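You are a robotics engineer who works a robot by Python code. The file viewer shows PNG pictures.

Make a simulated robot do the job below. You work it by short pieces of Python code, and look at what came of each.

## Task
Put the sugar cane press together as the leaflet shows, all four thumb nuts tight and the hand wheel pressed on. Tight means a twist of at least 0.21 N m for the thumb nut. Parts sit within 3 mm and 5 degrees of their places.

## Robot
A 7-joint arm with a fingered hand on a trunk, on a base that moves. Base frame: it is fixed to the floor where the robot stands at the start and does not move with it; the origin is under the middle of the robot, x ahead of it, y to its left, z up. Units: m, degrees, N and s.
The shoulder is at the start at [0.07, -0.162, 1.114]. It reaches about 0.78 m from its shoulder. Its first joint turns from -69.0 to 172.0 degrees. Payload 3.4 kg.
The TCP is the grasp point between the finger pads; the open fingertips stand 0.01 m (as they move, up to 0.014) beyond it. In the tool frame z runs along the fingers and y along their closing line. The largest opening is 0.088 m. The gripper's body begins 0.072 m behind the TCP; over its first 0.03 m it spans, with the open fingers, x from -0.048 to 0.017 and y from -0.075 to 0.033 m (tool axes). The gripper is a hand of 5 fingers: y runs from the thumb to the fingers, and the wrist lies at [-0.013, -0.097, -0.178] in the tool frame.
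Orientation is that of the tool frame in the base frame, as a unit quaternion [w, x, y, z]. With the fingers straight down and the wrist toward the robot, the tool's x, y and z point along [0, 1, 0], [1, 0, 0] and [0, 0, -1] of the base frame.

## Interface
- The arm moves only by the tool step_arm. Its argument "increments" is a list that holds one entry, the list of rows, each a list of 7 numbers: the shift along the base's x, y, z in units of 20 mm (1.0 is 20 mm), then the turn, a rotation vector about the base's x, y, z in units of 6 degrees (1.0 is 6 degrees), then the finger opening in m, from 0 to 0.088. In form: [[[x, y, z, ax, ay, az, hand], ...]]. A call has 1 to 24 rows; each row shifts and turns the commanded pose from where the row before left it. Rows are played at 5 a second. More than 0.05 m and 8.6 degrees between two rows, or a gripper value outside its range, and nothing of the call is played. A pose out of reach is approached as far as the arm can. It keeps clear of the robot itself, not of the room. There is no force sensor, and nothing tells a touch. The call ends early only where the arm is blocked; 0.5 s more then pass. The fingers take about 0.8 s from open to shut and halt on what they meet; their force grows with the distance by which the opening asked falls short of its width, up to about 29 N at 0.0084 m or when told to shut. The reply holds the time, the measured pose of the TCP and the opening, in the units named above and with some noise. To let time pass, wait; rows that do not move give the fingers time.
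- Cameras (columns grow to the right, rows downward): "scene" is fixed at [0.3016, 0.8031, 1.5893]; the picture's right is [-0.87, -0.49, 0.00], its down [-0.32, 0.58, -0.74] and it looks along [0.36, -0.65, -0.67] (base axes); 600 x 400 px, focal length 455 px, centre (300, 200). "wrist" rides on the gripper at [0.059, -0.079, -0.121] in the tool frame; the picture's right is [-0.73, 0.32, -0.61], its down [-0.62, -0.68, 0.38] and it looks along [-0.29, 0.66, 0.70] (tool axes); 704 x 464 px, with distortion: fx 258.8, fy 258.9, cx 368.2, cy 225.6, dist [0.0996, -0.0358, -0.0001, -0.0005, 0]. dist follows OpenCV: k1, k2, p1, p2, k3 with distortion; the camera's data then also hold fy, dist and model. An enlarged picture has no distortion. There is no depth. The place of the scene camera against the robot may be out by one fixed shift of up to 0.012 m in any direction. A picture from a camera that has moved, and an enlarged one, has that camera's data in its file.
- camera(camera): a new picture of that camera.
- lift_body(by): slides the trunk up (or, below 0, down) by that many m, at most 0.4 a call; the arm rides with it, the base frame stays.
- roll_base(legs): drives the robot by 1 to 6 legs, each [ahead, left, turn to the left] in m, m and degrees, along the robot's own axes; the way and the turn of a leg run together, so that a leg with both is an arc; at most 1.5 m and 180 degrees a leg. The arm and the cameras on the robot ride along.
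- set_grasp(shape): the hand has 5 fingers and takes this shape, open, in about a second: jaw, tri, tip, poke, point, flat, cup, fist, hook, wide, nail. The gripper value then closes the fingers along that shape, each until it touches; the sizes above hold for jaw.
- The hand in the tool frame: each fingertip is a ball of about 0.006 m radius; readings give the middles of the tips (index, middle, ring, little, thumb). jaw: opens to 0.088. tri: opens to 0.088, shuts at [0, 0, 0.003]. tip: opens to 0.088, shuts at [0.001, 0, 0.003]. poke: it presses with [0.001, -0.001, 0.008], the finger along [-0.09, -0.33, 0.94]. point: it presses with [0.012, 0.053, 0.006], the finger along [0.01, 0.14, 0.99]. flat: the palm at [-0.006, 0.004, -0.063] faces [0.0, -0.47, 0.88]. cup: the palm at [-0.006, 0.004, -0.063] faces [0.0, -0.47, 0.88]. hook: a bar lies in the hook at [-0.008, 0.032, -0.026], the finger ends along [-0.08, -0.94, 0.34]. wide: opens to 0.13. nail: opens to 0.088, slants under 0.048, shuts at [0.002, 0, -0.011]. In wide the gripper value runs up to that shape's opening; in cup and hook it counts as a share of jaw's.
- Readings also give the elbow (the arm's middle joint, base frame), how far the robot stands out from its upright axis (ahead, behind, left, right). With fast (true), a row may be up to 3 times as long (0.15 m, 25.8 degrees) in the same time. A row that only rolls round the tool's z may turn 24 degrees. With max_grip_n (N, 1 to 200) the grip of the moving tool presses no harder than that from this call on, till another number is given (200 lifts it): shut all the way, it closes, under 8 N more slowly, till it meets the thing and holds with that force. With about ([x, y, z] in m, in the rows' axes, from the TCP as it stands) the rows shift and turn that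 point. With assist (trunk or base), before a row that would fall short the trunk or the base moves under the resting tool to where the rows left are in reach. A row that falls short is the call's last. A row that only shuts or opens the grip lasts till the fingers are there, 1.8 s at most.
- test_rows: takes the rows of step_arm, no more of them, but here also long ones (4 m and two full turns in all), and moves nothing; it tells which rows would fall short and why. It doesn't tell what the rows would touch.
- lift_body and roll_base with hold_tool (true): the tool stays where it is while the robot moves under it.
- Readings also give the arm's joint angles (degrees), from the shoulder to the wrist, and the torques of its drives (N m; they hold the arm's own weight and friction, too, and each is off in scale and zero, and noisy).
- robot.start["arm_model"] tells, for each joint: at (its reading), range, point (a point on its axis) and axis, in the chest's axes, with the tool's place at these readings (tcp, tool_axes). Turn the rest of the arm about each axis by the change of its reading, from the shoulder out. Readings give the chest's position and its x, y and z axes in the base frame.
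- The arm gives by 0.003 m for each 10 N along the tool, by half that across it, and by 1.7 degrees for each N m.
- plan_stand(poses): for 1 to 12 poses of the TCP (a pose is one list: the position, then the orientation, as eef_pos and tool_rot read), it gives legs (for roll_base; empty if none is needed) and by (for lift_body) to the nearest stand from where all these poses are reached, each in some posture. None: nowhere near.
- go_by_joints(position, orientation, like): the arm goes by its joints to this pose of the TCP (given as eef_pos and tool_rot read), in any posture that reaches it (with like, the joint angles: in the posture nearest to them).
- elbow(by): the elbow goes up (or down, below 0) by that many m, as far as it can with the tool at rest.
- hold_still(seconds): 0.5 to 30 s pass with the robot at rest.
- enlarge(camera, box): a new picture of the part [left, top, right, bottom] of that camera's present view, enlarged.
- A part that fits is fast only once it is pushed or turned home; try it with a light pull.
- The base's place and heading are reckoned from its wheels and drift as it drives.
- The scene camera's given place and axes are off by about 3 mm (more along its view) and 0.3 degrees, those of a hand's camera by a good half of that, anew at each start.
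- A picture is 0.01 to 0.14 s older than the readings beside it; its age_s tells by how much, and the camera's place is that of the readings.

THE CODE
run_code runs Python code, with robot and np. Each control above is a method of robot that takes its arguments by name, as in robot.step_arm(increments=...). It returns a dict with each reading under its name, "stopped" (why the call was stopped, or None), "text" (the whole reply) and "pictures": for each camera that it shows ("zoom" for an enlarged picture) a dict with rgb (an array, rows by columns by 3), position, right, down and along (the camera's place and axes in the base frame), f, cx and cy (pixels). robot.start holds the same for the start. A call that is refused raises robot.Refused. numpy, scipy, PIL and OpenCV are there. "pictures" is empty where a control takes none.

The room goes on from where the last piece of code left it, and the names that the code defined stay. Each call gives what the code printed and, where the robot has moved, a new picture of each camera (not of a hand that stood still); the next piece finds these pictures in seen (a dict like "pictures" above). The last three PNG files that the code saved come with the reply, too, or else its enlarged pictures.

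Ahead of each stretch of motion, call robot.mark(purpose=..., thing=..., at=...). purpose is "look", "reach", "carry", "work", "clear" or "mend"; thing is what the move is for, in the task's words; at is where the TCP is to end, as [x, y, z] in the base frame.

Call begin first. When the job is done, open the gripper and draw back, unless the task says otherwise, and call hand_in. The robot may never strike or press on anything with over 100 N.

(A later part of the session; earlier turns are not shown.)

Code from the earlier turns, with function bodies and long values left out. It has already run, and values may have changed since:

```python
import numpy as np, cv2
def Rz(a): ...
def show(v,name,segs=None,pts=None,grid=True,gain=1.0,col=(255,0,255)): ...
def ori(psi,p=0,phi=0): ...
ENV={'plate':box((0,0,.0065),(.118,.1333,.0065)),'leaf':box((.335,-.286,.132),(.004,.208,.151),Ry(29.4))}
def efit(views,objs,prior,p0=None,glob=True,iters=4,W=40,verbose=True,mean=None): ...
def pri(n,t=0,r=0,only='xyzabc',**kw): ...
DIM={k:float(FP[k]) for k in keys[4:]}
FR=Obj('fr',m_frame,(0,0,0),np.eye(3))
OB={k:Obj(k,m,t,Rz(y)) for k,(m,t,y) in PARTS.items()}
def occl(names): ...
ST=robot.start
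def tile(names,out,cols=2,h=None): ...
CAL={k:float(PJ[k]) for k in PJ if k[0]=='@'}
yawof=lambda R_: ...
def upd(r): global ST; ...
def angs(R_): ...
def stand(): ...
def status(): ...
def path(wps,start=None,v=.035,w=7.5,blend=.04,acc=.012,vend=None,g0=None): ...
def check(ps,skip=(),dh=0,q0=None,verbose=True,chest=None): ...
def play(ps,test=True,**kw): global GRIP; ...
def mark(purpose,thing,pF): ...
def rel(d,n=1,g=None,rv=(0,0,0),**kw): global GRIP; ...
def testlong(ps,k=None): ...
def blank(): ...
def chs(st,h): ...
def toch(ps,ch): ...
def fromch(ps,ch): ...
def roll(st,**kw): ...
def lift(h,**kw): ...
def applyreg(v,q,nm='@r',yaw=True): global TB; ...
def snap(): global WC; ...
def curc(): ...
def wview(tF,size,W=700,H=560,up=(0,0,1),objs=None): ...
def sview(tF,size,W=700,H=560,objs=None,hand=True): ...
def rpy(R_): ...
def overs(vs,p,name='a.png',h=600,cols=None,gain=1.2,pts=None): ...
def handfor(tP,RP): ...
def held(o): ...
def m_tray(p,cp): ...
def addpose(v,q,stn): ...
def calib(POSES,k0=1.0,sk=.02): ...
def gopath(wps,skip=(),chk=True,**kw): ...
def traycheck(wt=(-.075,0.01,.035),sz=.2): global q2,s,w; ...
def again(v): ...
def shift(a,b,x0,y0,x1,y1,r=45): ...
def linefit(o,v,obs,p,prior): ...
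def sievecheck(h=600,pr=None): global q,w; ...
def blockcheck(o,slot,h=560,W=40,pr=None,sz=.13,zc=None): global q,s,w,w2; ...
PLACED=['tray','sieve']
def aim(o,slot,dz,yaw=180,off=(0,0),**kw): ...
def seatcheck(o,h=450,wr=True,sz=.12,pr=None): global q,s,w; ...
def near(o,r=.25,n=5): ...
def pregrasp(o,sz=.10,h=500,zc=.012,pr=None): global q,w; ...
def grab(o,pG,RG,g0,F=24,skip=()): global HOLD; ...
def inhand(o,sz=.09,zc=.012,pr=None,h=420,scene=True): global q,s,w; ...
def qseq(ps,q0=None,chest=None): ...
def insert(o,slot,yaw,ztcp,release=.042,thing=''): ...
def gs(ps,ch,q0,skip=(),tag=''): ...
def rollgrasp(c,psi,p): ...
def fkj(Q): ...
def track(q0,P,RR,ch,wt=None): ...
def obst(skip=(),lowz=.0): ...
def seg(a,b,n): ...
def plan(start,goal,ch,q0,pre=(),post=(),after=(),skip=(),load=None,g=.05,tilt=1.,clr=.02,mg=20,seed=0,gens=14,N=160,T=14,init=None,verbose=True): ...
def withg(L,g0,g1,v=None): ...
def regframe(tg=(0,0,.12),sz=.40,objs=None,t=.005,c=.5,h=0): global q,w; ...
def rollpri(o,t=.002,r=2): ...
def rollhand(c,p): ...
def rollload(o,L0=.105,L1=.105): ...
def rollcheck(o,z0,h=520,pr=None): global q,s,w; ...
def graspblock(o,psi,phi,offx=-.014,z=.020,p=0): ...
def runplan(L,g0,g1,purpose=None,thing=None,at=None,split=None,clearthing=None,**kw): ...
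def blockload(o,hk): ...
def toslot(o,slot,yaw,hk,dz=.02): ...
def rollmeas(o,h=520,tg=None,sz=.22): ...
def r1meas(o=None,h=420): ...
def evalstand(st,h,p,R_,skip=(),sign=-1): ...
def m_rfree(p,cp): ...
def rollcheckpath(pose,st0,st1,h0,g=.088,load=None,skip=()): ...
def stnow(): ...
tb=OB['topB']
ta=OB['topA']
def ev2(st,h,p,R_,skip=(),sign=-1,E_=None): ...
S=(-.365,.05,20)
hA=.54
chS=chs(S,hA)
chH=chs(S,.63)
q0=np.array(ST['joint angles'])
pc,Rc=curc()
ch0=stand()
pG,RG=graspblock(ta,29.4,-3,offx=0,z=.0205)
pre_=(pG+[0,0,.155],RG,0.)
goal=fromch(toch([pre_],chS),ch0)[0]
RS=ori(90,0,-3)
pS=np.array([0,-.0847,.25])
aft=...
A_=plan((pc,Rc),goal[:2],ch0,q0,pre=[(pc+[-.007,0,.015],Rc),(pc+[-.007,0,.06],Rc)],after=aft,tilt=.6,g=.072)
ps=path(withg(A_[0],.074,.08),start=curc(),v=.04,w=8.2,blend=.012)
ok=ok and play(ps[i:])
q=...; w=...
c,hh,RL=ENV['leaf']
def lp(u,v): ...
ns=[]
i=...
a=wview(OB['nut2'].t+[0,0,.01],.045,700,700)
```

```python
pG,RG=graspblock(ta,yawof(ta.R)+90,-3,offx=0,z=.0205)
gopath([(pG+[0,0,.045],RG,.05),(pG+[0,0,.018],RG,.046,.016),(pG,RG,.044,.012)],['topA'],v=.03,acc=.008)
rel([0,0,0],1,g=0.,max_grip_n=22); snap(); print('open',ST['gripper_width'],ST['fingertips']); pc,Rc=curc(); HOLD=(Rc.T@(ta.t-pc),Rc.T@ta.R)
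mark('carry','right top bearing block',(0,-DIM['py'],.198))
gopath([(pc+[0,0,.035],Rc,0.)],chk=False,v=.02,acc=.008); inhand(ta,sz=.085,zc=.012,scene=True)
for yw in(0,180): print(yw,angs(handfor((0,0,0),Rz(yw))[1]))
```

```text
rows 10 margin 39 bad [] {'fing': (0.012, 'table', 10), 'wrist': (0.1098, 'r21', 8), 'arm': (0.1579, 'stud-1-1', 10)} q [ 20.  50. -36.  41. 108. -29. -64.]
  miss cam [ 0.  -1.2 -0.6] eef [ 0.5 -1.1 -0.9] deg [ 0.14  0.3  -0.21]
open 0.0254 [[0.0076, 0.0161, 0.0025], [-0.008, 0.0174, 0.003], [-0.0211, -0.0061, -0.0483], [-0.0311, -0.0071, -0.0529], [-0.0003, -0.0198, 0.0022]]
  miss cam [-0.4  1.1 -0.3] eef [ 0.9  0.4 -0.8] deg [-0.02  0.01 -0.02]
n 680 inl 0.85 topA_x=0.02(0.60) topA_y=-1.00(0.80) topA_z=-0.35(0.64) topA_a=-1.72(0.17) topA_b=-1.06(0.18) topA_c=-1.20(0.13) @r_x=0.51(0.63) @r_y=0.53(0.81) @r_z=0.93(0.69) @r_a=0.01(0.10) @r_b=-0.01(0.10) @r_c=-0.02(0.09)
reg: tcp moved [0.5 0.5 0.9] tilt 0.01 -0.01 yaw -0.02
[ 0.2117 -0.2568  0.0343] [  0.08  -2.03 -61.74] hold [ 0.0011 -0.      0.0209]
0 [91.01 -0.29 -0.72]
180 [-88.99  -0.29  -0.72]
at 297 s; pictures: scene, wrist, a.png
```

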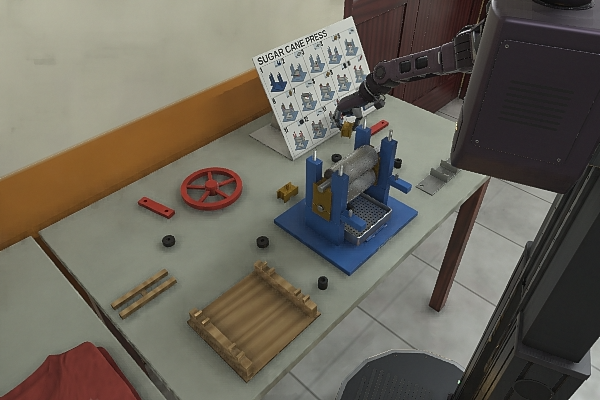

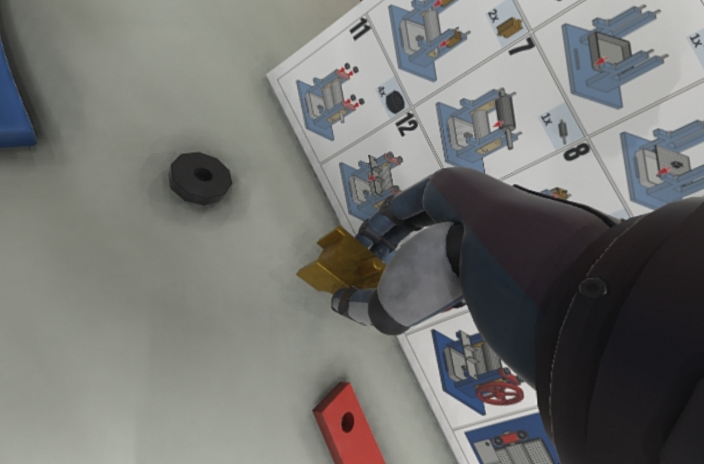

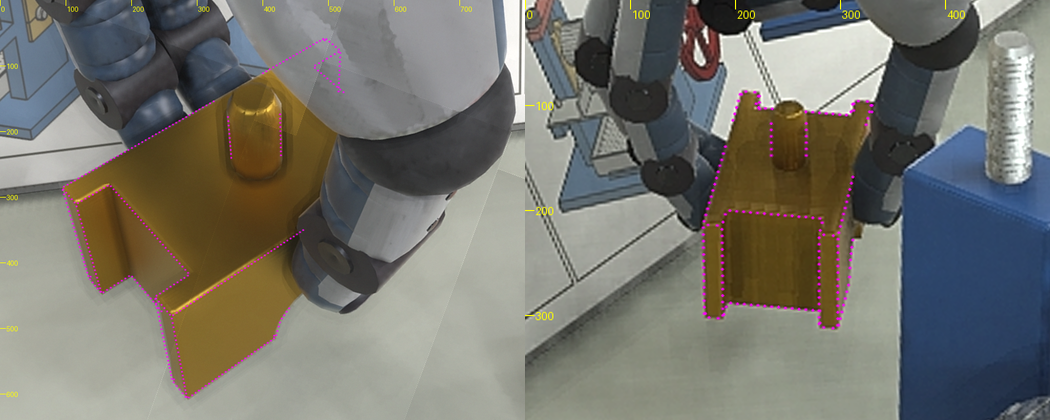

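```python
lift(.62); snap(); held(ta)
def toslot(o,slot,yaw,hk,dz=.012,zlow=.198):
    p_,R_=handfor((0,slot*DIM['py'],DIM['H']+dz),Rz(yaw)); top=(p_+[0,0,.042-dz],R_)
    B_=plan(curc(),top,stand(),np.array(ST['joint angles']),post=[(p_,R_),(np.r_[p_[:2],zlow],R_)],skip=[o.n],load=blockload(o,hk),tilt=.3,clr=.016)
    if runplan(B_[0][:-1],0,0,v=.032,w=6,acc=.008,blend=.02): held(o); blockcheck(o,slot,sz=.11,h=480)
toslot(ta,-1,0,'ht')
```

```text
plan cost 0.33 len 0.31 (direct 0.31) margin 20 (step 13/16 j4) hand 0.015 arm 0.178 tilt 1 yaw -4 q [ -3.  74. -37. 112.  91. -35. -59.] end [ -3.  74. -37. 112.  91. -35. -59.]
           margin  21@17/19 j4 step  5 q4min  55  [ -5.  81. -34. 120.  93. -35. -55.]
t 304.0 tcp [ 0.0029 -0.0848  0.2406] ang [91.13 -0.13 -0.94] open 0.0206 q [-4.4, 80.7, -33.7, 119.0, 93.6, -34.9, -55.6] elbow [-0.128 -0.357  0.551] chest [-0.366  0.045  0.619] 19.8 stopped None
n 2389 inl 0.80 @r_x=0.95(0.11) @r_y=-0.06(0.16) @r_z=-0.52(0.17) @r_a=-0.04(0.04) @r_b=0.02(0.03) @r_c=-0.09(0.03) @q_x=0.06(0.23) @q_y=0.22(0.35) @q_z=-0.19(0.28) topA_x=0.33(0.07) topA_y=-1.20(0.12) topA_z=-0.22(0.14) topA_a=-0.59(0.19) topA_b=1.67(0.15) topA_c=0.94(0.14)
part [ 1.2  -1.88 11.12] [-0.34  1.55  1.07]
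at 304 s; pictures: scene, wrist, a.png
```

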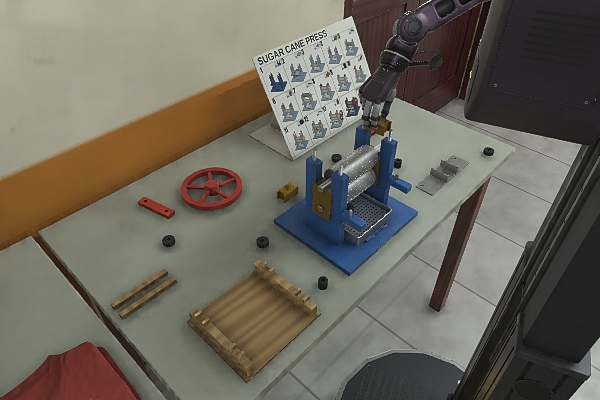

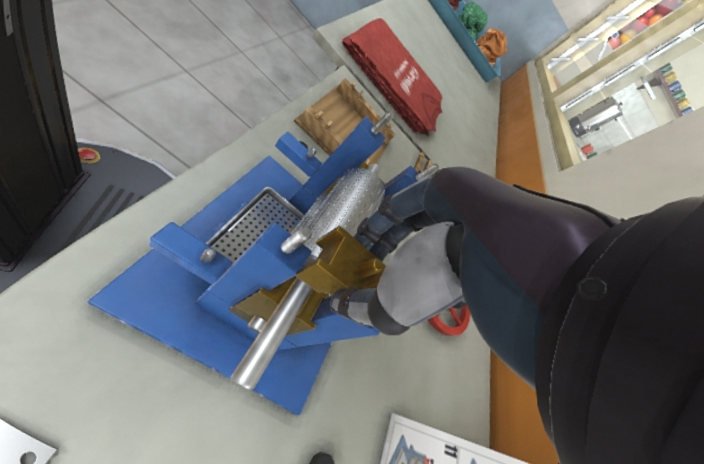

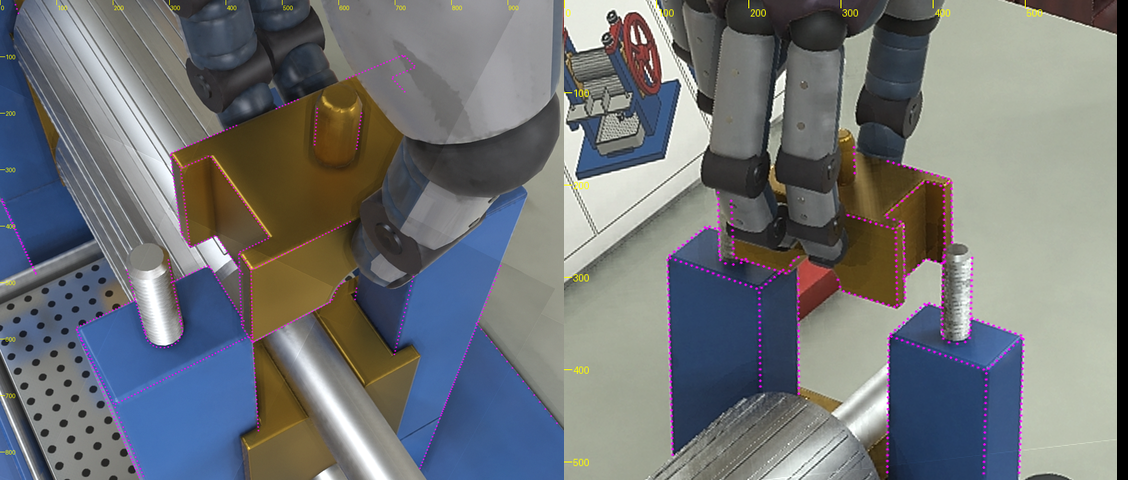

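```python
p_,R_=aim(ta,-1,.0025,yaw=-.2); gopath([(p_,R_,0.)],chk=False,v=.006,acc=.004); held(ta); blockcheck(ta,-1,sz=.10,h=420)
t,Rb=ta.pose(q); good=np.abs(t[:2]-[0,-DIM['py']]).max()<.0012 and np.abs(rpy(Rb)).max()<1.5
if good:
    print(insert(ta,-1,0,.2005)); status()
    a=sview((0,-.075,.2),.11,600,520); b=wview((0,-.07,.195),.10,700,600); show(a,'t0.png'); show(b,'t1.png'); tile(['t0.png','t1.png'],'b.png',h=520)
```

```text
reg: tcp moved [ 1.  -0.2 -0.6] tilt -0.04 0.02 yaw -0.09
  miss cam [ 0.5 -1.4  1. ] eef [ 0.6 -0.   1.7] deg [-0.11  0.04  0.25]
n 2323 inl 0.80 @r_x=-0.59(0.12) @r_y=1.23(0.14) @r_z=0.34(0.16) @r_a=-0.14(0.04) @r_b=0.03(0.04) @r_c=-0.04(0.03) @q_x=-0.08(0.23) @q_y=0.22(0.35) @q_z=-0.32(0.28) topA_x=-0.46(0.07) topA_y=0.97(0.11) topA_z=-0.10(0.13) topA_a=-0.23(0.17) topA_b=0.04(0.14) topA_c=0.28(0.13)
part [-0.01 -0.43  3.44] [-0.34  0.08  0.34]
reg: tcp moved [-0.6  0.9  0.1] tilt -0.14 0.03 yaw -0.04
  miss cam [-0.4  1.5 -0.2] eef [-1.9  2.5  0.1] deg [-0.07 -0.23 -0.18]
dtq [-0.39 -0.25 -0.34  0.42  0.03 -0.21  0.07]
n 2194 inl 0.77 @r_x=-0.32(0.11) @r_y=-1.09(0.15) @r_z=0.05(0.16) @r_a=0.01(0.04) @r_b=0.01(0.04) @r_c=0.01(0.04) @q_x=0.07(0.23) @q_y=0.14(0.35) @q_z=-0.12(0.29) topA_x=-0.06(0.09) topA_y=-0.87(0.13) topA_z=-0.04(0.14) topA_a=0.34(0.22) topA_b=-0.35(0.18) topA_c=0.38(0.15)
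part [-0.4   0.61 -7.28] [ 0.27 -0.58  0.2 ]
reg: tcp moved [-0.3 -1.1  0.1] tilt 0.01 0.01 yaw 0.01
  miss cam [-0.1  0.1  1.6] eef [-1.1  0.2  0.2] deg [ 0.2   0.02 -0.02]
dtq [-0.37 -0.15 -0.4   0.33  0.05 -0.17  0.02] [-0.0002 -0.0844  0.1813]
True
t 306.9 tcp [-0.0009 -0.0838  0.2007] ang [89.52  0.45 -2.72] open 0.0206 q [-6.1, 75.0, -36.2, 114.4, 88.5, -31.1, -57.3] elbow [-0.136 -0.351  0.521] chest [-0.365  0.045  0.619] 19.7 stopped None
at 307 s; pictures: scene, wrist, a.png, b.png
```

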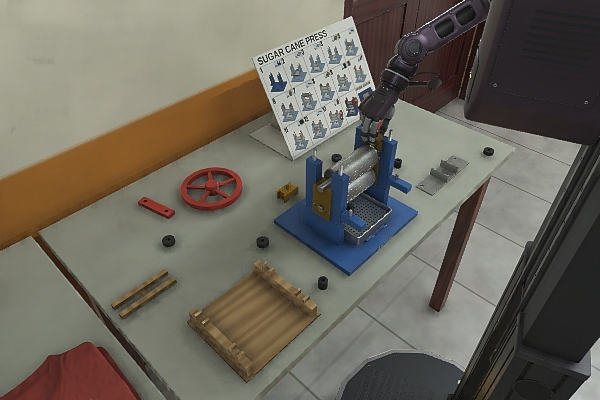

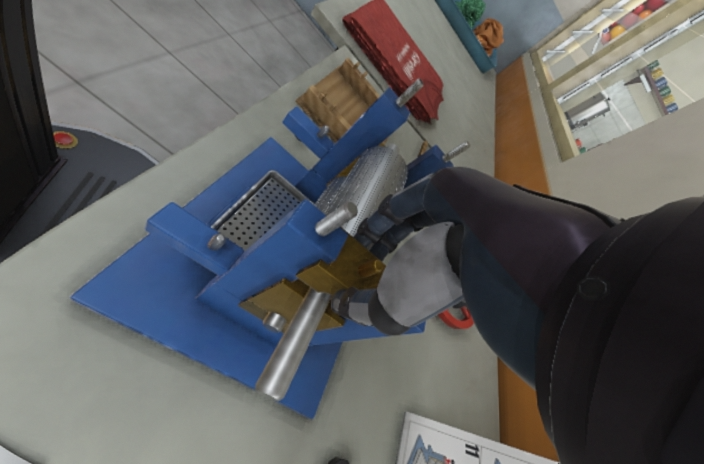

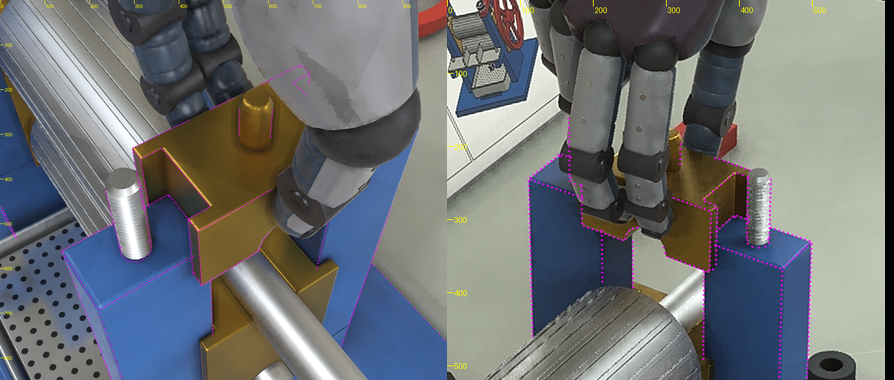

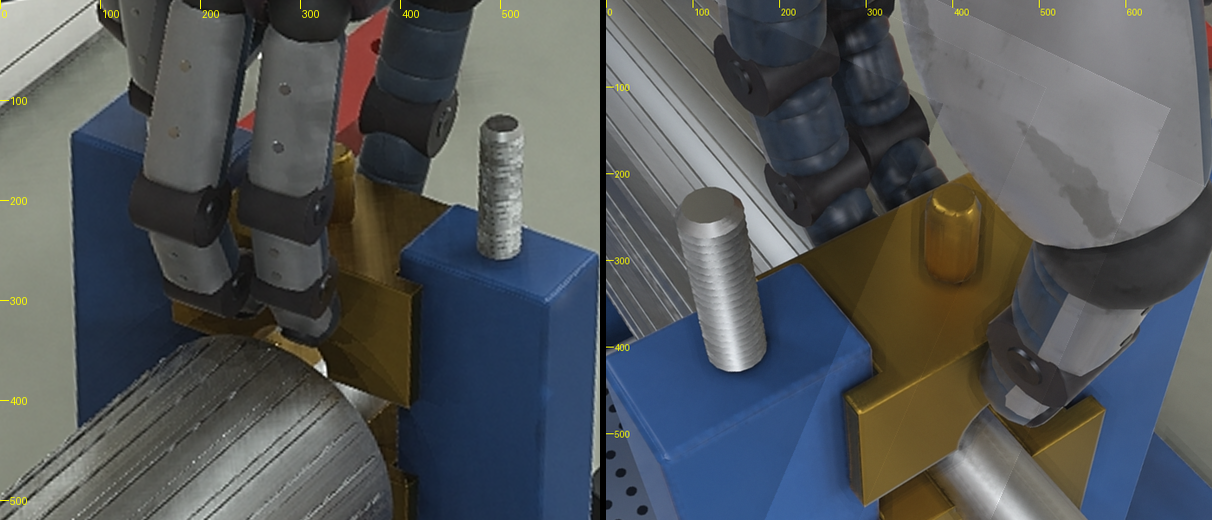

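```python
mark('clear','right top bearing block',(0,-.085,.27)); rel([0,0,0],1,g=.04); snap(); status()
ta.t=np.array([0,-DIM['py'],.1617]); ta.R=Rz(0); seatcheck(ta,sz=.10)
```

```text
t 308.3 tcp [-0.0014 -0.0836  0.2011] ang [89.41  0.49 -2.94] open 0.0401 q [-6.2, 75.1, -36.2, 114.6, 88.0, -30.9, -57.0] elbow [-0.136 -0.351  0.521] chest [-0.367  0.045  0.62 ] 19.7 stopped None
n 935 inl 0.75 topA_x=-0.44(0.10) topA_y=-0.36(0.12) topA_z=1.17(0.11) topA_a=-0.03(0.26) topA_b=-0.05(0.23) topA_c=0.16(0.18) @r_x=0.46(0.16) @r_y=0.25(0.26) @r_z=-0.16(0.24) @r_a=-0.03(0.07) @r_b=-0.08(0.05) @r_c=0.02(0.09)
topA [ -0.4 -85.1 162.9] [-0.03 -0.05  0.16]
at 308 s; pictures: scene, wrist, a.png
```

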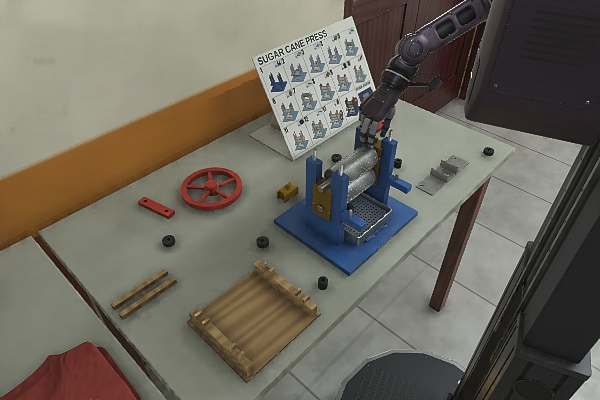

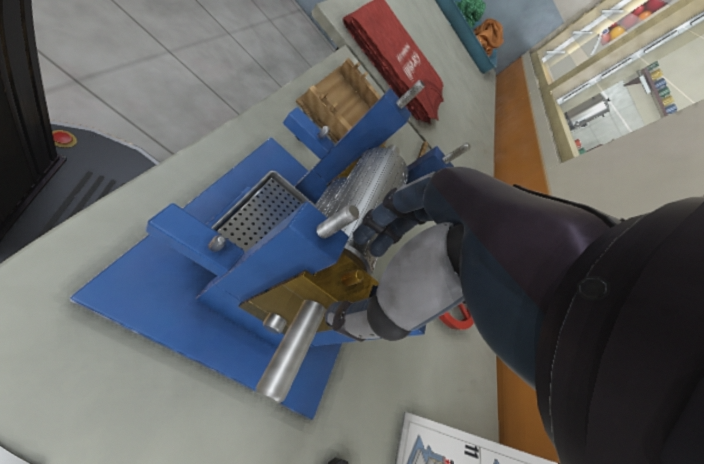

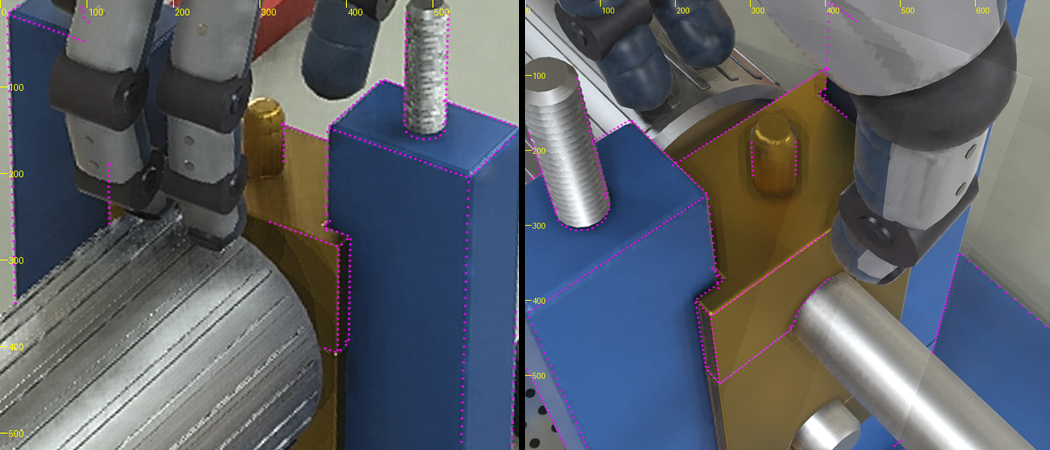

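```python
applyreg(w,q); ta.t[2]=.1628; PLACED.append('topA'); zT=.1628
q0=np.array(ST['joint angles']); pc,Rc=curc(); ch0=stand()
pG,RG=graspblock(tb,2.1,3,offx=0,z=.0205,p=-6); pre_=(pG+[0.004,0,.10],RG)
RS=ori(90,-6,3); pS=np.array([0,.0847,.25])
post=[(pG+[0,0,.03],RG),(pG,RG)]
aft=[([(pG,RG),(pG+[0,0,.04],RG),(np.array([.15,.05,.2]),ori(30,-6,3)),(np.array([.08,.08,.275]),ori(70,-6,3)),(pS+[0,0,.022],RS),(np.r_[pS[:2],.198],RS)],ch0)]
A_=plan((pc,Rc),pre_,ch0,q0,pre=[(pc+[0,0,.062],Rc)],post=post,after=aft,tilt=.6,g=.045,skip=['topB'])
ps=path(withg(A_[0],.04,.048),start=curc(),v=.04,w=8.2); gs(ps,stand(),q0); check(ps,['topB']); testlong(ps); blank()
```

```text
reg: tcp moved [ 0.6  0.2 -0.1] tilt -0.03 -0.08 yaw 0.02
plan cost 0.46 len 0.28 (direct 0.25) margin 19 (step 25/27 j6) hand 0.020 arm 0.017 tilt 16 yaw 3 q [ 25.  20. -48.  50.   8. -37.  60.] end [ 32.  48. -66. 112.  59. -53. -15.]
           margin  21@17/24 j6 step 10 q4min  50  [ 25.  20. -48.  50.   8. -37.  60.]
rows 24 margin 21 bad [] {'fing': (0.0061, 'r20', 0), 'wrist': (0.0219, 'post11', 24), 'palm': (0.2971, 'wallback', 17), 'arm': (0.0133, 'stud1-1', 24)} q [ 28.  22. -58.  50.  11. -36.  67.]
every row is in reach
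at 308 s; pictures: scene, wrist, z.png
```

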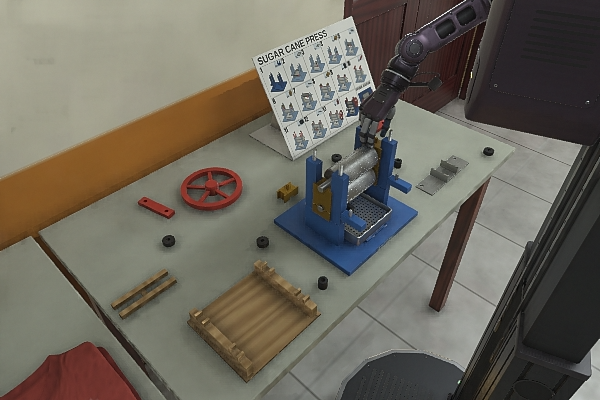

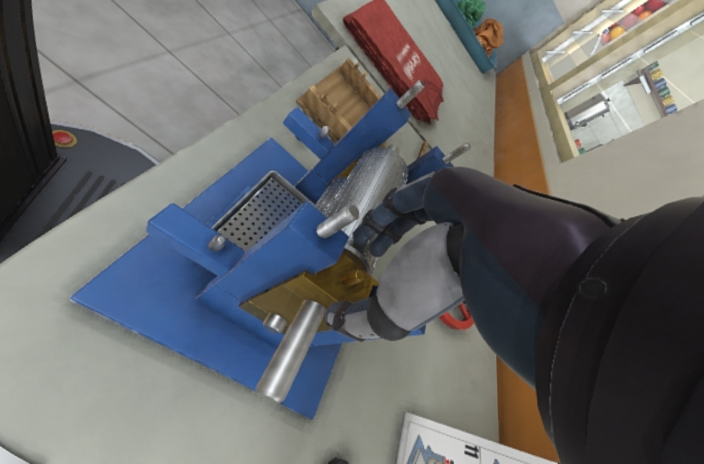

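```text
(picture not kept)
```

```python
pG,RG=graspblock(tb,2.1,1,offx=0,z=.0205,p=-7.5); pre_=(pG+[0.004,0,.10],RG); RS=ori(90,-7.5,1)
post=[(pG+[0,0,.03],RG),(pG,RG)]
aft=[([(pG,RG),(pG+[0,0,.04],RG),(np.array([.15,.05,.2]),ori(30,-6,3)),(np.array([.08,.08,.275]),ori(70,-6,3)),(pS+[0,0,.022],RS),(np.r_[pS[:2],.198],RS)],ch0)]
A_=plan((pc,Rc),pre_,ch0,q0,pre=[(pc+[0,0,.062],Rc)],post=post,after=aft,tilt=.6,g=.045,skip=['topB'])
ps=path(withg(A_[0],.04,.048),start=curc(),v=.04,w=8.2); check(ps,['topB'])
if runplan(A_[0][:-2],.04,.048,'reach','left top bearing block',pG,split=pc+[0,0,.062],clearthing='right top bearing block',blend=.02):
    pregrasp(tb,.10,h=450)
    pG,RG=graspblock(tb,yawof(tb.R)-90,1,offx=0,z=.0205,p=-7.5); ps=path([(pG+[0,0,.022],RG,.046),(pG,RG,.044)],start=curc(),v=.02); check(ps,['topB'])
```

```text
plan cost 0.42 len 0.27 (direct 0.25) margin 16 (step 25/27 j6) hand 0.019 arm 0.021 tilt 12 yaw 5 q [ 26.  19. -48.  48.   9. -39.  58.] end [ 32.  48. -66. 113.  55. -56. -13.]
rows 24 margin 19 bad [] {'fing': (0.0061, 'r20', 0), 'wrist': (0.0239, 'post11', 24), 'palm': (0.2947, 'wallback', 17), 'arm': (0.0205, 'stud1-1', 24)} q [ 27.  19. -49.  48.   9. -39.  58.]
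           margin  20@20/20 j6 step 10 q4min  80  [ 27.  32. -49.  80.  16. -61.  61.]
t 313.3 tcp [0.1721 0.039  0.1195] ang [ 1.89 -7.7   1.08] open 0.047 q [24.3, 29.9, -44.8, 79.8, 14.2, -61.8, 57.6] elbow [-0.074 -0.161  0.372] chest [-0.364  0.048  0.62 ] 19.7 stopped None
n 498 inl 0.93 @r_x=0.15(0.44) @r_y=0.98(0.44) @r_z=-0.69(0.34) @r_a=0.00(0.10) @r_b=-0.06(0.10) @r_c=0.01(0.12) topB_c=-0.10(0.15)
reg: tcp moved [ 0.3  1.  -0.6] tilt 0.0 -0.06 yaw 0.01
rows 6 margin 19 bad [] {'fing': (0.0077, 'table', 6), 'wrist': (0.0238, 'post11', 6), 'arm': (0.0202, 'stud1-1', 6)} q [ 26.  20. -48.  50.   9. -39.  59.]
at 313 s; pictures: scene, wrist, a.png
```

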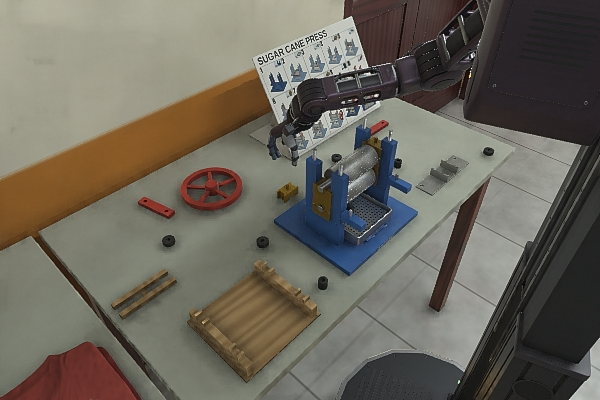

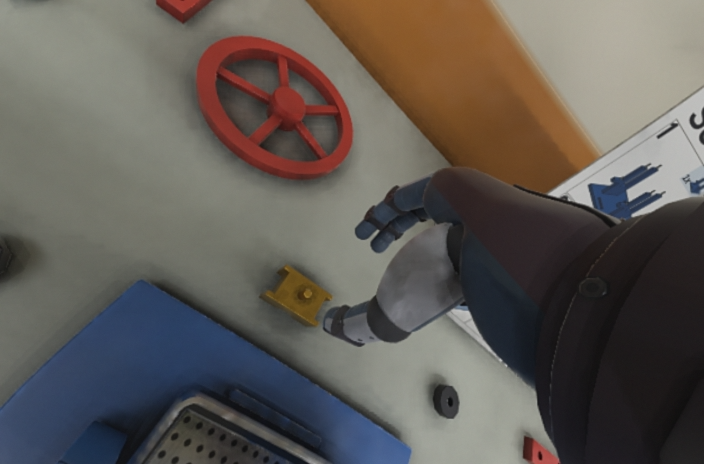

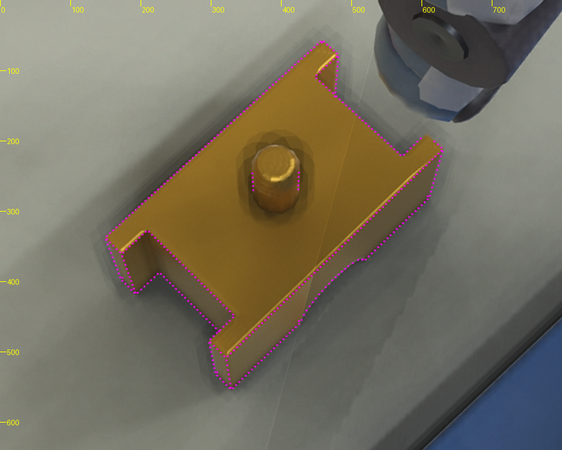

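```python
pG,RG=graspblock(tb,yawof(tb.R)-90,1,offx=0,z=.0198,p=-7.5)
grab(tb,pG,RG,.044,F=22); status()
mark('carry','left top bearing block',(0,DIM['py'],.198))
pc,Rc=curc(); gopath([(pc+[0.002,0,.04],Rc,0.)],chk=False,v=.02,acc=.008); inhand(tb,sz=.085,zc=.012,scene=True,pr=pri('topB',.002,4))
for yw in(0,180): print(yw,angs(handfor((0,0,0),Rz(yw))[1]))
```

```text
rows 8 margin 19 bad [] {'fing': (0.007, 'table', 8), 'wrist': (0.0238, 'post11', 8), 'arm': (0.0201, 'r20', 8)} q [ 26.  20. -49.  49.   9. -39.  59.]
  miss cam [-0.   0.6 -0.6] eef [1.  1.9 0.3] deg [0.23 0.15 0.01]
open 0.0211 [[0.0092, 0.0168, 0.0034], [-0.0054, 0.0166, 0.0033], [-0.0204, -0.0073, -0.0535], [-0.0298, -0.0066, -0.0568], [0.0003, -0.019, 0.0012]]
t 317.6 tcp [0.1688 0.0371 0.0186] ang [ 1.97 -7.6   1.01] open 0.0211 q [25.4, 18.8, -45.9, 48.8, 8.6, -39.1, 56.5] elbow [-0.081 -0.105  0.356] chest [-0.364  0.049  0.62 ] 19.7 stopped None
  miss cam [0.7 0.1 0. ] eef [ 0.7 -0.6 -0. ] deg [0.03 0.13 0.55]
n 651 inl 0.89 topB_x=-1.13(0.65) topB_y=-2.65(0.62) topB_z=-0.14(0.74) topB_a=-2.22(0.17) topB_b=2.28(0.20) topB_c=-0.39(0.15) @r_x=-0.53(0.68) @r_y=-0.74(0.65) @r_z=0.89(0.77) @r_a=0.00(0.10) @r_b=-0.00(0.10) @r_c=0.00(0.09)
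reg: tcp moved [-0.5 -0.7  0.9] tilt 0.0 -0.0 yaw 0.0
[0.1686 0.0358 0.0399] [ 2.5   2.09 92.23] hold [-0.0009  0.0018  0.0198]
0 [-89.33  -5.22   3.27]
180 [90.67 -5.22  3.27]
at 319 s; pictures: scene, wrist, a.png
```

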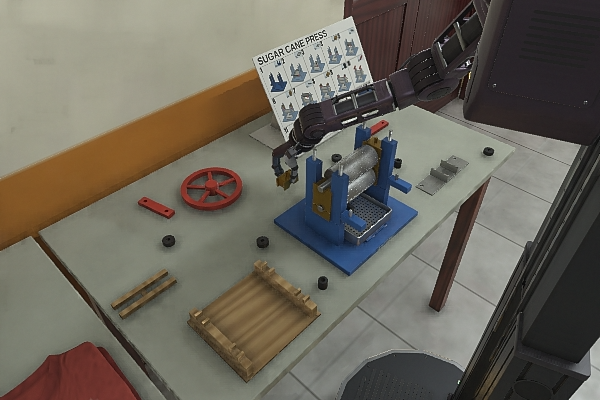

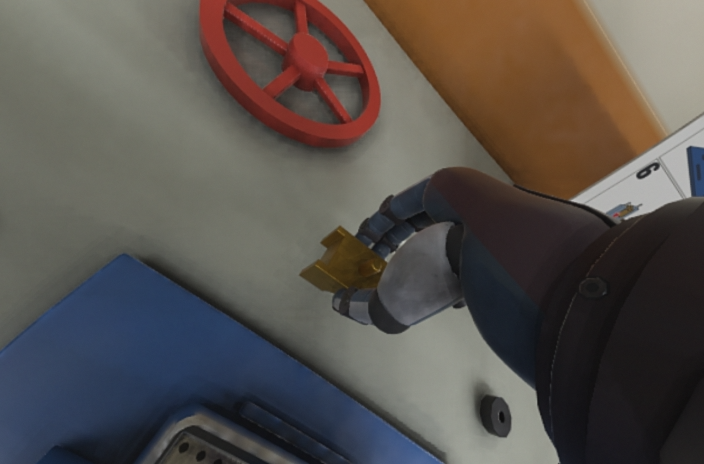

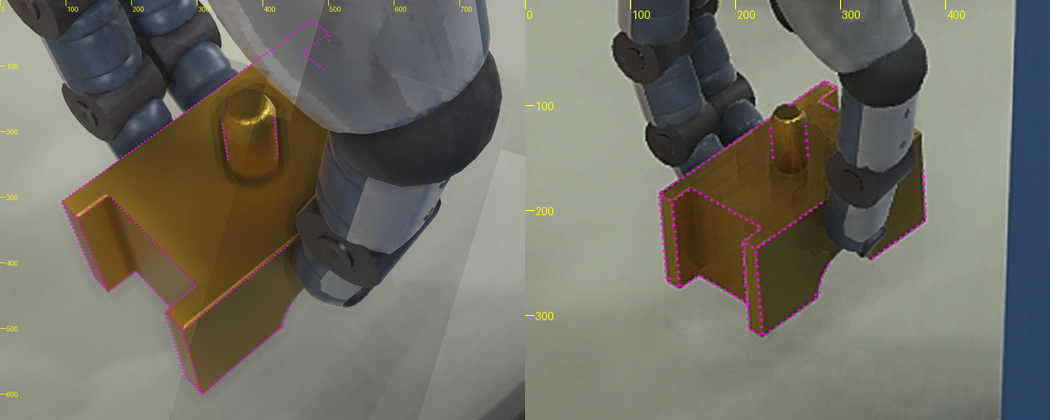

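```python
toslot(tb,1,180,'ht')
```

```text
plan cost 0.33 len 0.30 (direct 0.28) margin 20 (step 11/16 j4) hand 0.016 arm 0.034 tilt 1 yaw -2 q [ 32.  49. -66. 112.  60. -52. -17.] end [ 32.  49. -66. 112.  60. -52. -17.]
           margin  20@19/24 j4 step  5 q4min  64  [ 35.  51. -64. 119.  63. -57. -13.]
t 324.1 tcp [0.0013 0.0845 0.2405] ang [90.24 -4.89  3.23] open 0.0203 q [35.6, 51.2, -64.4, 118.8, 62.3, -57.1, -11.6] elbow [-0.046 -0.248  0.452] chest [-0.364  0.048  0.621] 19.7 stopped None
n 1811 inl 0.80 @r_x=-0.55(0.17) @r_y=0.29(0.23) @r_z=-0.58(0.23) @r_a=-0.10(0.05) @r_b=-0.20(0.04) @r_c=-0.18(0.09) @q_x=-0.08(0.25) @q_y=0.28(0.31) @q_z=-0.21(0.31) topB_x=0.61(0.08) topB_y=-0.89(0.11) topB_z=-0.07(0.16) topB_a=-1.16(0.20) topB_b=0.49(0.15) topB_c=1.82(0.15)
part [ 1.31 -0.37 10.99] [   0.96   -0.61 -178.64]
at 324 s; pictures: scene, wrist, a.png
```

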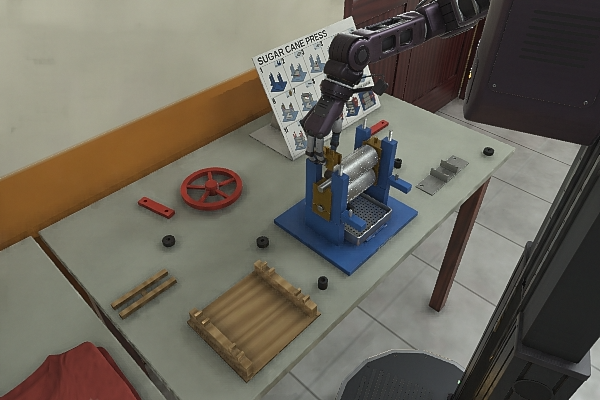

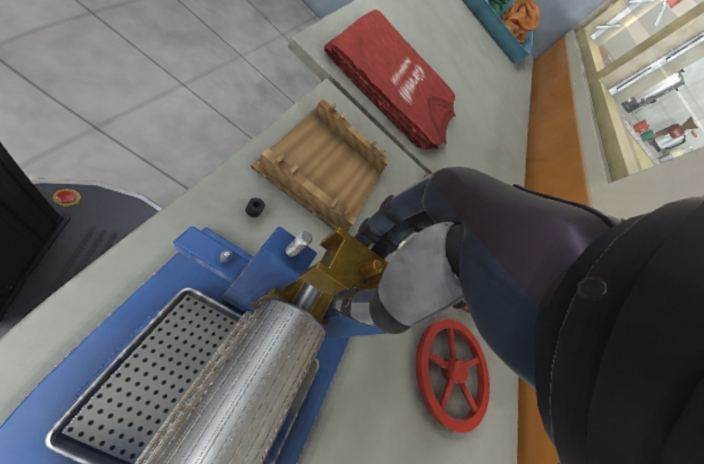

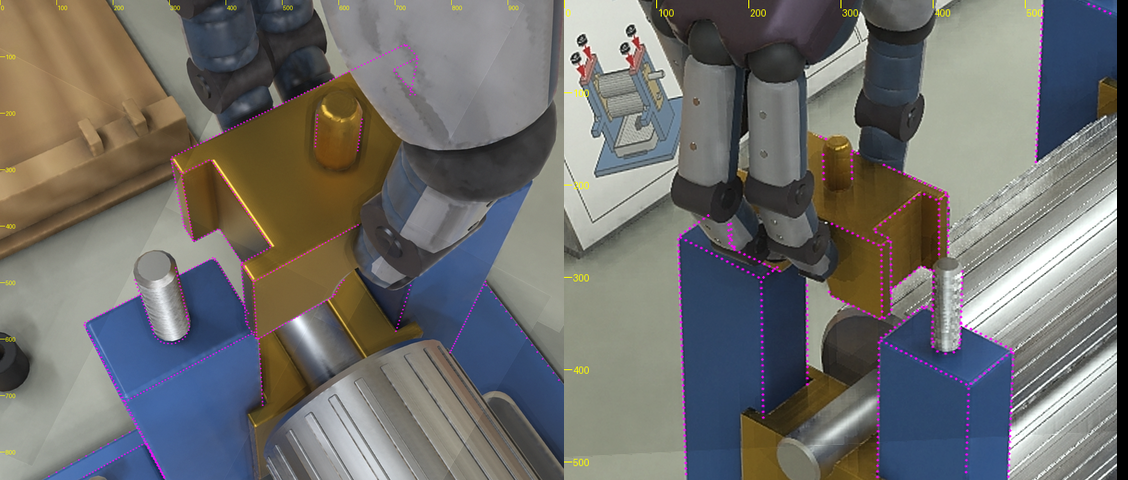

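```python
p_,R_=aim(tb,1,.0025,yaw=179.8); gopath([(p_,R_,0.)],chk=False,v=.006,acc=.004); held(tb); blockcheck(tb,1,sz=.10,h=420)
t,Rb=tb.pose(q); good=np.abs(t[:2]-[0,DIM['py']]).max()<.0012 and np.abs(rpy(Rb@Rz(180))).max()<1.5
if good:
    print(insert(tb,1,180,.203)); status()
    a=sview((0.01,.085,.22),.12,600,520); b=wview((0,.07,.2),.10,700,600); show(a,'t0.png'); show(b,'t1.png'); tile(['t0.png','t1.png'],'b.png',h=520)
```

```text
reg: tcp moved [ 0.1 -0.1 -0.5] tilt -0.1 -0.2 yaw -0.18
  miss cam [1.7 0.3 2. ] eef [0.5 0.2 0.7] deg [0.34 0.11 0.33]
n 1761 inl 0.81 @r_x=-1.49(0.16) @r_y=-0.89(0.22) @r_z=-0.83(0.21) @r_a=-0.07(0.05) @r_b=-0.06(0.04) @r_c=0.08(0.09) @q_x=0.05(0.25) @q_y=0.14(0.31) @q_z=0.03(0.31) topB_x=-1.46(0.07) topB_y=-0.73(0.11) topB_z=-1.21(0.16) topB_a=0.10(0.18) topB_b=0.06(0.14) topB_c=0.05(0.14)
part [ 0.25 -0.36  3.27] [  -0.44   -0.17 -179.81]
reg: tcp moved [-1.5 -1.  -0.9] tilt -0.07 -0.06 yaw 0.08
  miss cam [ 0.3 -0.7 -0.1] eef [-0.9 -1.  -0. ] deg [ 0.13 -0.06 -0.24]
dtq [-0.67  0.17 -0.09 -0.28 -0.12  0.1  -0.03]
n 1622 inl 0.80 @r_x=-0.26(0.17) @r_y=0.94(0.23) @r_z=0.76(0.22) @r_a=-0.07(0.05) @r_b=-0.13(0.04) @r_c=-0.10(0.10) @q_x=0.03(0.25) @q_y=0.13(0.31) @q_z=-0.01(0.32) topB_x=0.11(0.08) topB_y=0.84(0.13) topB_z=0.64(0.17) topB_a=0.16(0.23) topB_b=0.26(0.16) topB_c=-0.10(0.16)
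part [ 0.41  0.15 -6.44] [ -0.29  -0.21 179.66]
reg: tcp moved [0.1 0.7 0.8] tilt -0.07 -0.13 yaw -0.1
  miss cam [-1.9  1.5  0.1] eef [-1.6  1.   0.8] deg [ 0.08 -0.18  0.15]
dtq [-1.33  0.88 -0.76 -0.65 -0.1  -0.23  0.06] [-0.0017  0.0863  0.1831]
True
t 326.9 tcp [-0.0018  0.0859  0.2038] ang [88.48 -3.92  2.49] open 0.0204 q [31.2, 49.9, -65.6, 114.3, 57.9, -51.2, -13.1] elbow [-0.058 -0.243  0.436] chest [-0.366  0.049  0.62 ] 19.5 stopped None
at 327 s; pictures: scene, wrist, a.png, b.png
```

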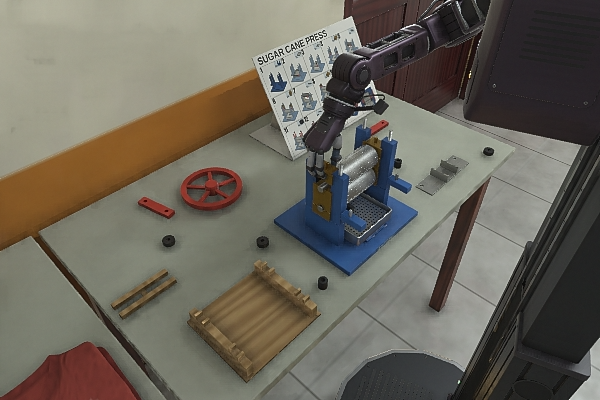

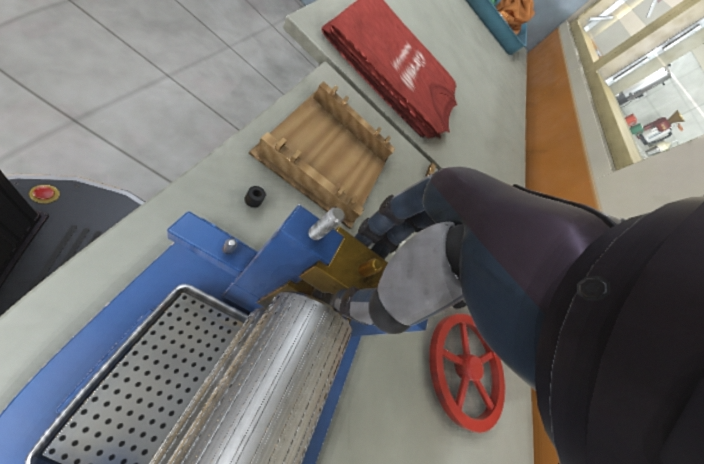

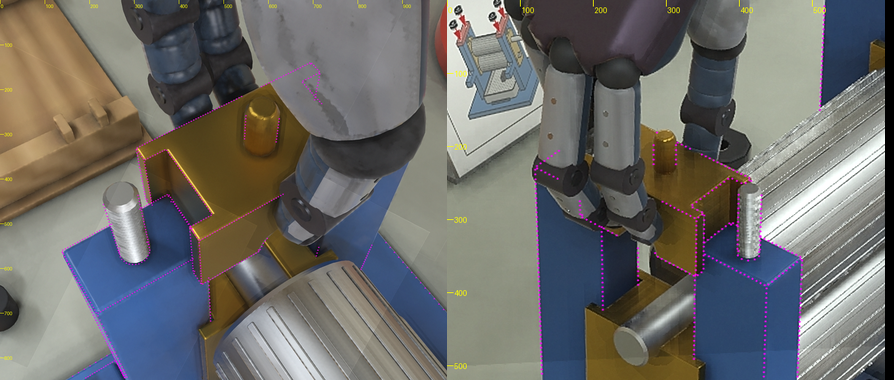

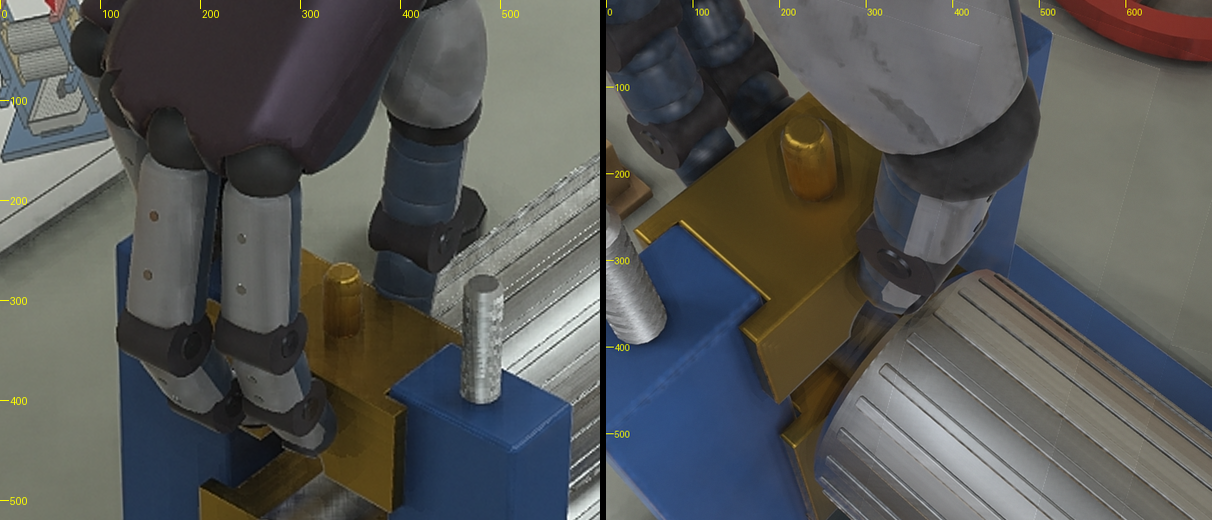

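```python
mark('clear','left top bearing block',(0,.085,.27)); rel([0,0,0],1,g=.04); snap(); status()
tb.t=np.array([0,DIM['py'],zT]); tb.R=Rz(180); seatcheck(tb,sz=.10); applyreg(w,q); tb.t[:2]=tb.pose(q)[0][:2]; PLACED.append('topB')
s1=OB['spr1']; s2=OB['spr2']; q0=np.array(ST['joint angles']); pc,Rc=curc(); ch0=stand()
for psi in(30,45,60,70):
    RG=ori(psi,0,-2); pG=s1.t+[0,0,.0165]; RS=ori(90,0,-2); pS=np.array([0,.0847,.25])
    aft=[([(pG,RG),(pG+[0,0,.04],RG),(np.array([-.08,.17,.2]),ori(psi+10,0,-2)),(np.array([-.03,.12,.275]),ori(80,0,-2)),(pS+[0,0,.022],RS),(np.r_[pS[:2],.204],RS)],ch0)]
    print(psi,end=' '); A_=plan((pc,Rc),(pG+[0,0,.08],RG),ch0,q0,pre=[(pc+[0,0.004,.045],Rc)],post=[(pG,RG)],after=aft,tilt=.6,g=.04,skip=['spr1'],gens=10)
    check([(pG,RG,.04)],['spr1'],q0=A_[1])
```

```text
t 328.3 tcp [-0.0027  0.085   0.2052] ang [88.24 -3.97  2.01] open 0.0397 q [31.2, 50.1, -65.4, 114.8, 57.4, -51.3, -12.6] elbow [-0.058 -0.245  0.44 ] chest [-0.368  0.048  0.618] 19.5 stopped None
n 997 inl 0.75 topB_x=-0.48(0.09) topB_y=0.06(0.11) topB_z=-0.11(0.10) topB_a=-0.28(0.25) topB_b=0.11(0.20) topB_c=-0.23(0.15) @r_x=1.27(0.17) @r_y=0.14(0.25) @r_z=0.15(0.27) @r_a=0.01(0.09) @r_b=-0.11(0.05) @r_c=0.04(0.09)
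topB [ -0.5  84.8 162.7] [  0.28  -0.11 179.77]
reg: tcp moved [1.5 0.2 0.3] tilt 0.01 -0.11 yaw 0.04
30 plan cost 0.96 len 0.23 (direct 0.21) margin 1 (step 19/26 j6) hand 0.020 arm 0.032 tilt 6 yaw 9 q [ -4.   5. -51.  77. -35. -48.  59.] end [ 16.  47. -48. 116.  55. -54. -25.]
rows 0 margin 28 bad [] {'fing': (0.0078, 'table', 0), 'palm': (0.0658, 'post-11', 0), 'wrist': (0.0381, 'arm1', 0), 'arm': (0.1534, 'post-1-1', 0)} q [ -4.   5. -52.  77. -35. -48.  59.]
45 plan cost 0.47 len 0.22 (direct 0.21) margin 7 (step 19/24 j6) hand 0.019 arm 0.077 tilt 1 yaw 2 q [  3.  12. -63.  79. -23. -43.  53.] end [ 28.  52. -64. 116.  55. -45. -16.]
rows 0 margin 36 bad [] {'fing': (0.0078, 'table', 0), 'palm': (0.0687, 'wall1', 0), 'wrist': (0.0248, 'arm1', 0), 'arm': (0.1148, 'post-1-1', 0)} q [  4.  13. -64.  79. -23. -43.  53.]
60 plan cost 0.36 len 0.23 (direct 0.21) margin 11 (step 21/24 j4) hand 0.020 arm 0.060 tilt 3 yaw -1 q [  6.  16. -65.  79. -10. -36.  34.] end [ 30.  52. -67. 116.  55. -44. -15.]
rows 0 margin 39 bad [] {'fing': (0.0078, 'table', 0), 'wrist': (0.0149, 'arm1', 0), 'arm': (0.0949, 'post-1-1', 0), 'palm': (0.1841, 'tray3', 0)} q [  7.  16. -65.  79. -10. -36.  35.]
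70 plan cost 0.33 len 0.23 (direct 0.21) margin 11 (step 21/24 j4) hand 0.021 arm 0.047 tilt 1 yaw -5 q [ 10.  18. -68.  79.   1. -32.  21.] end [ 31.  53. -68. 116.  55. -44. -15.]
rows 0 margin 41 bad [] {'fing': (0.0078, 'table', 0), 'wrist': (0.0116, 'arm1', 0), 'arm': (0.0808, 'post-1-1', 0), 'palm': (0.1878, 'tray3', 0)} q [  9.  18. -68.  79.   2. -32.  20.]
at 328 s; pictures: scene, wrist, a.png
```

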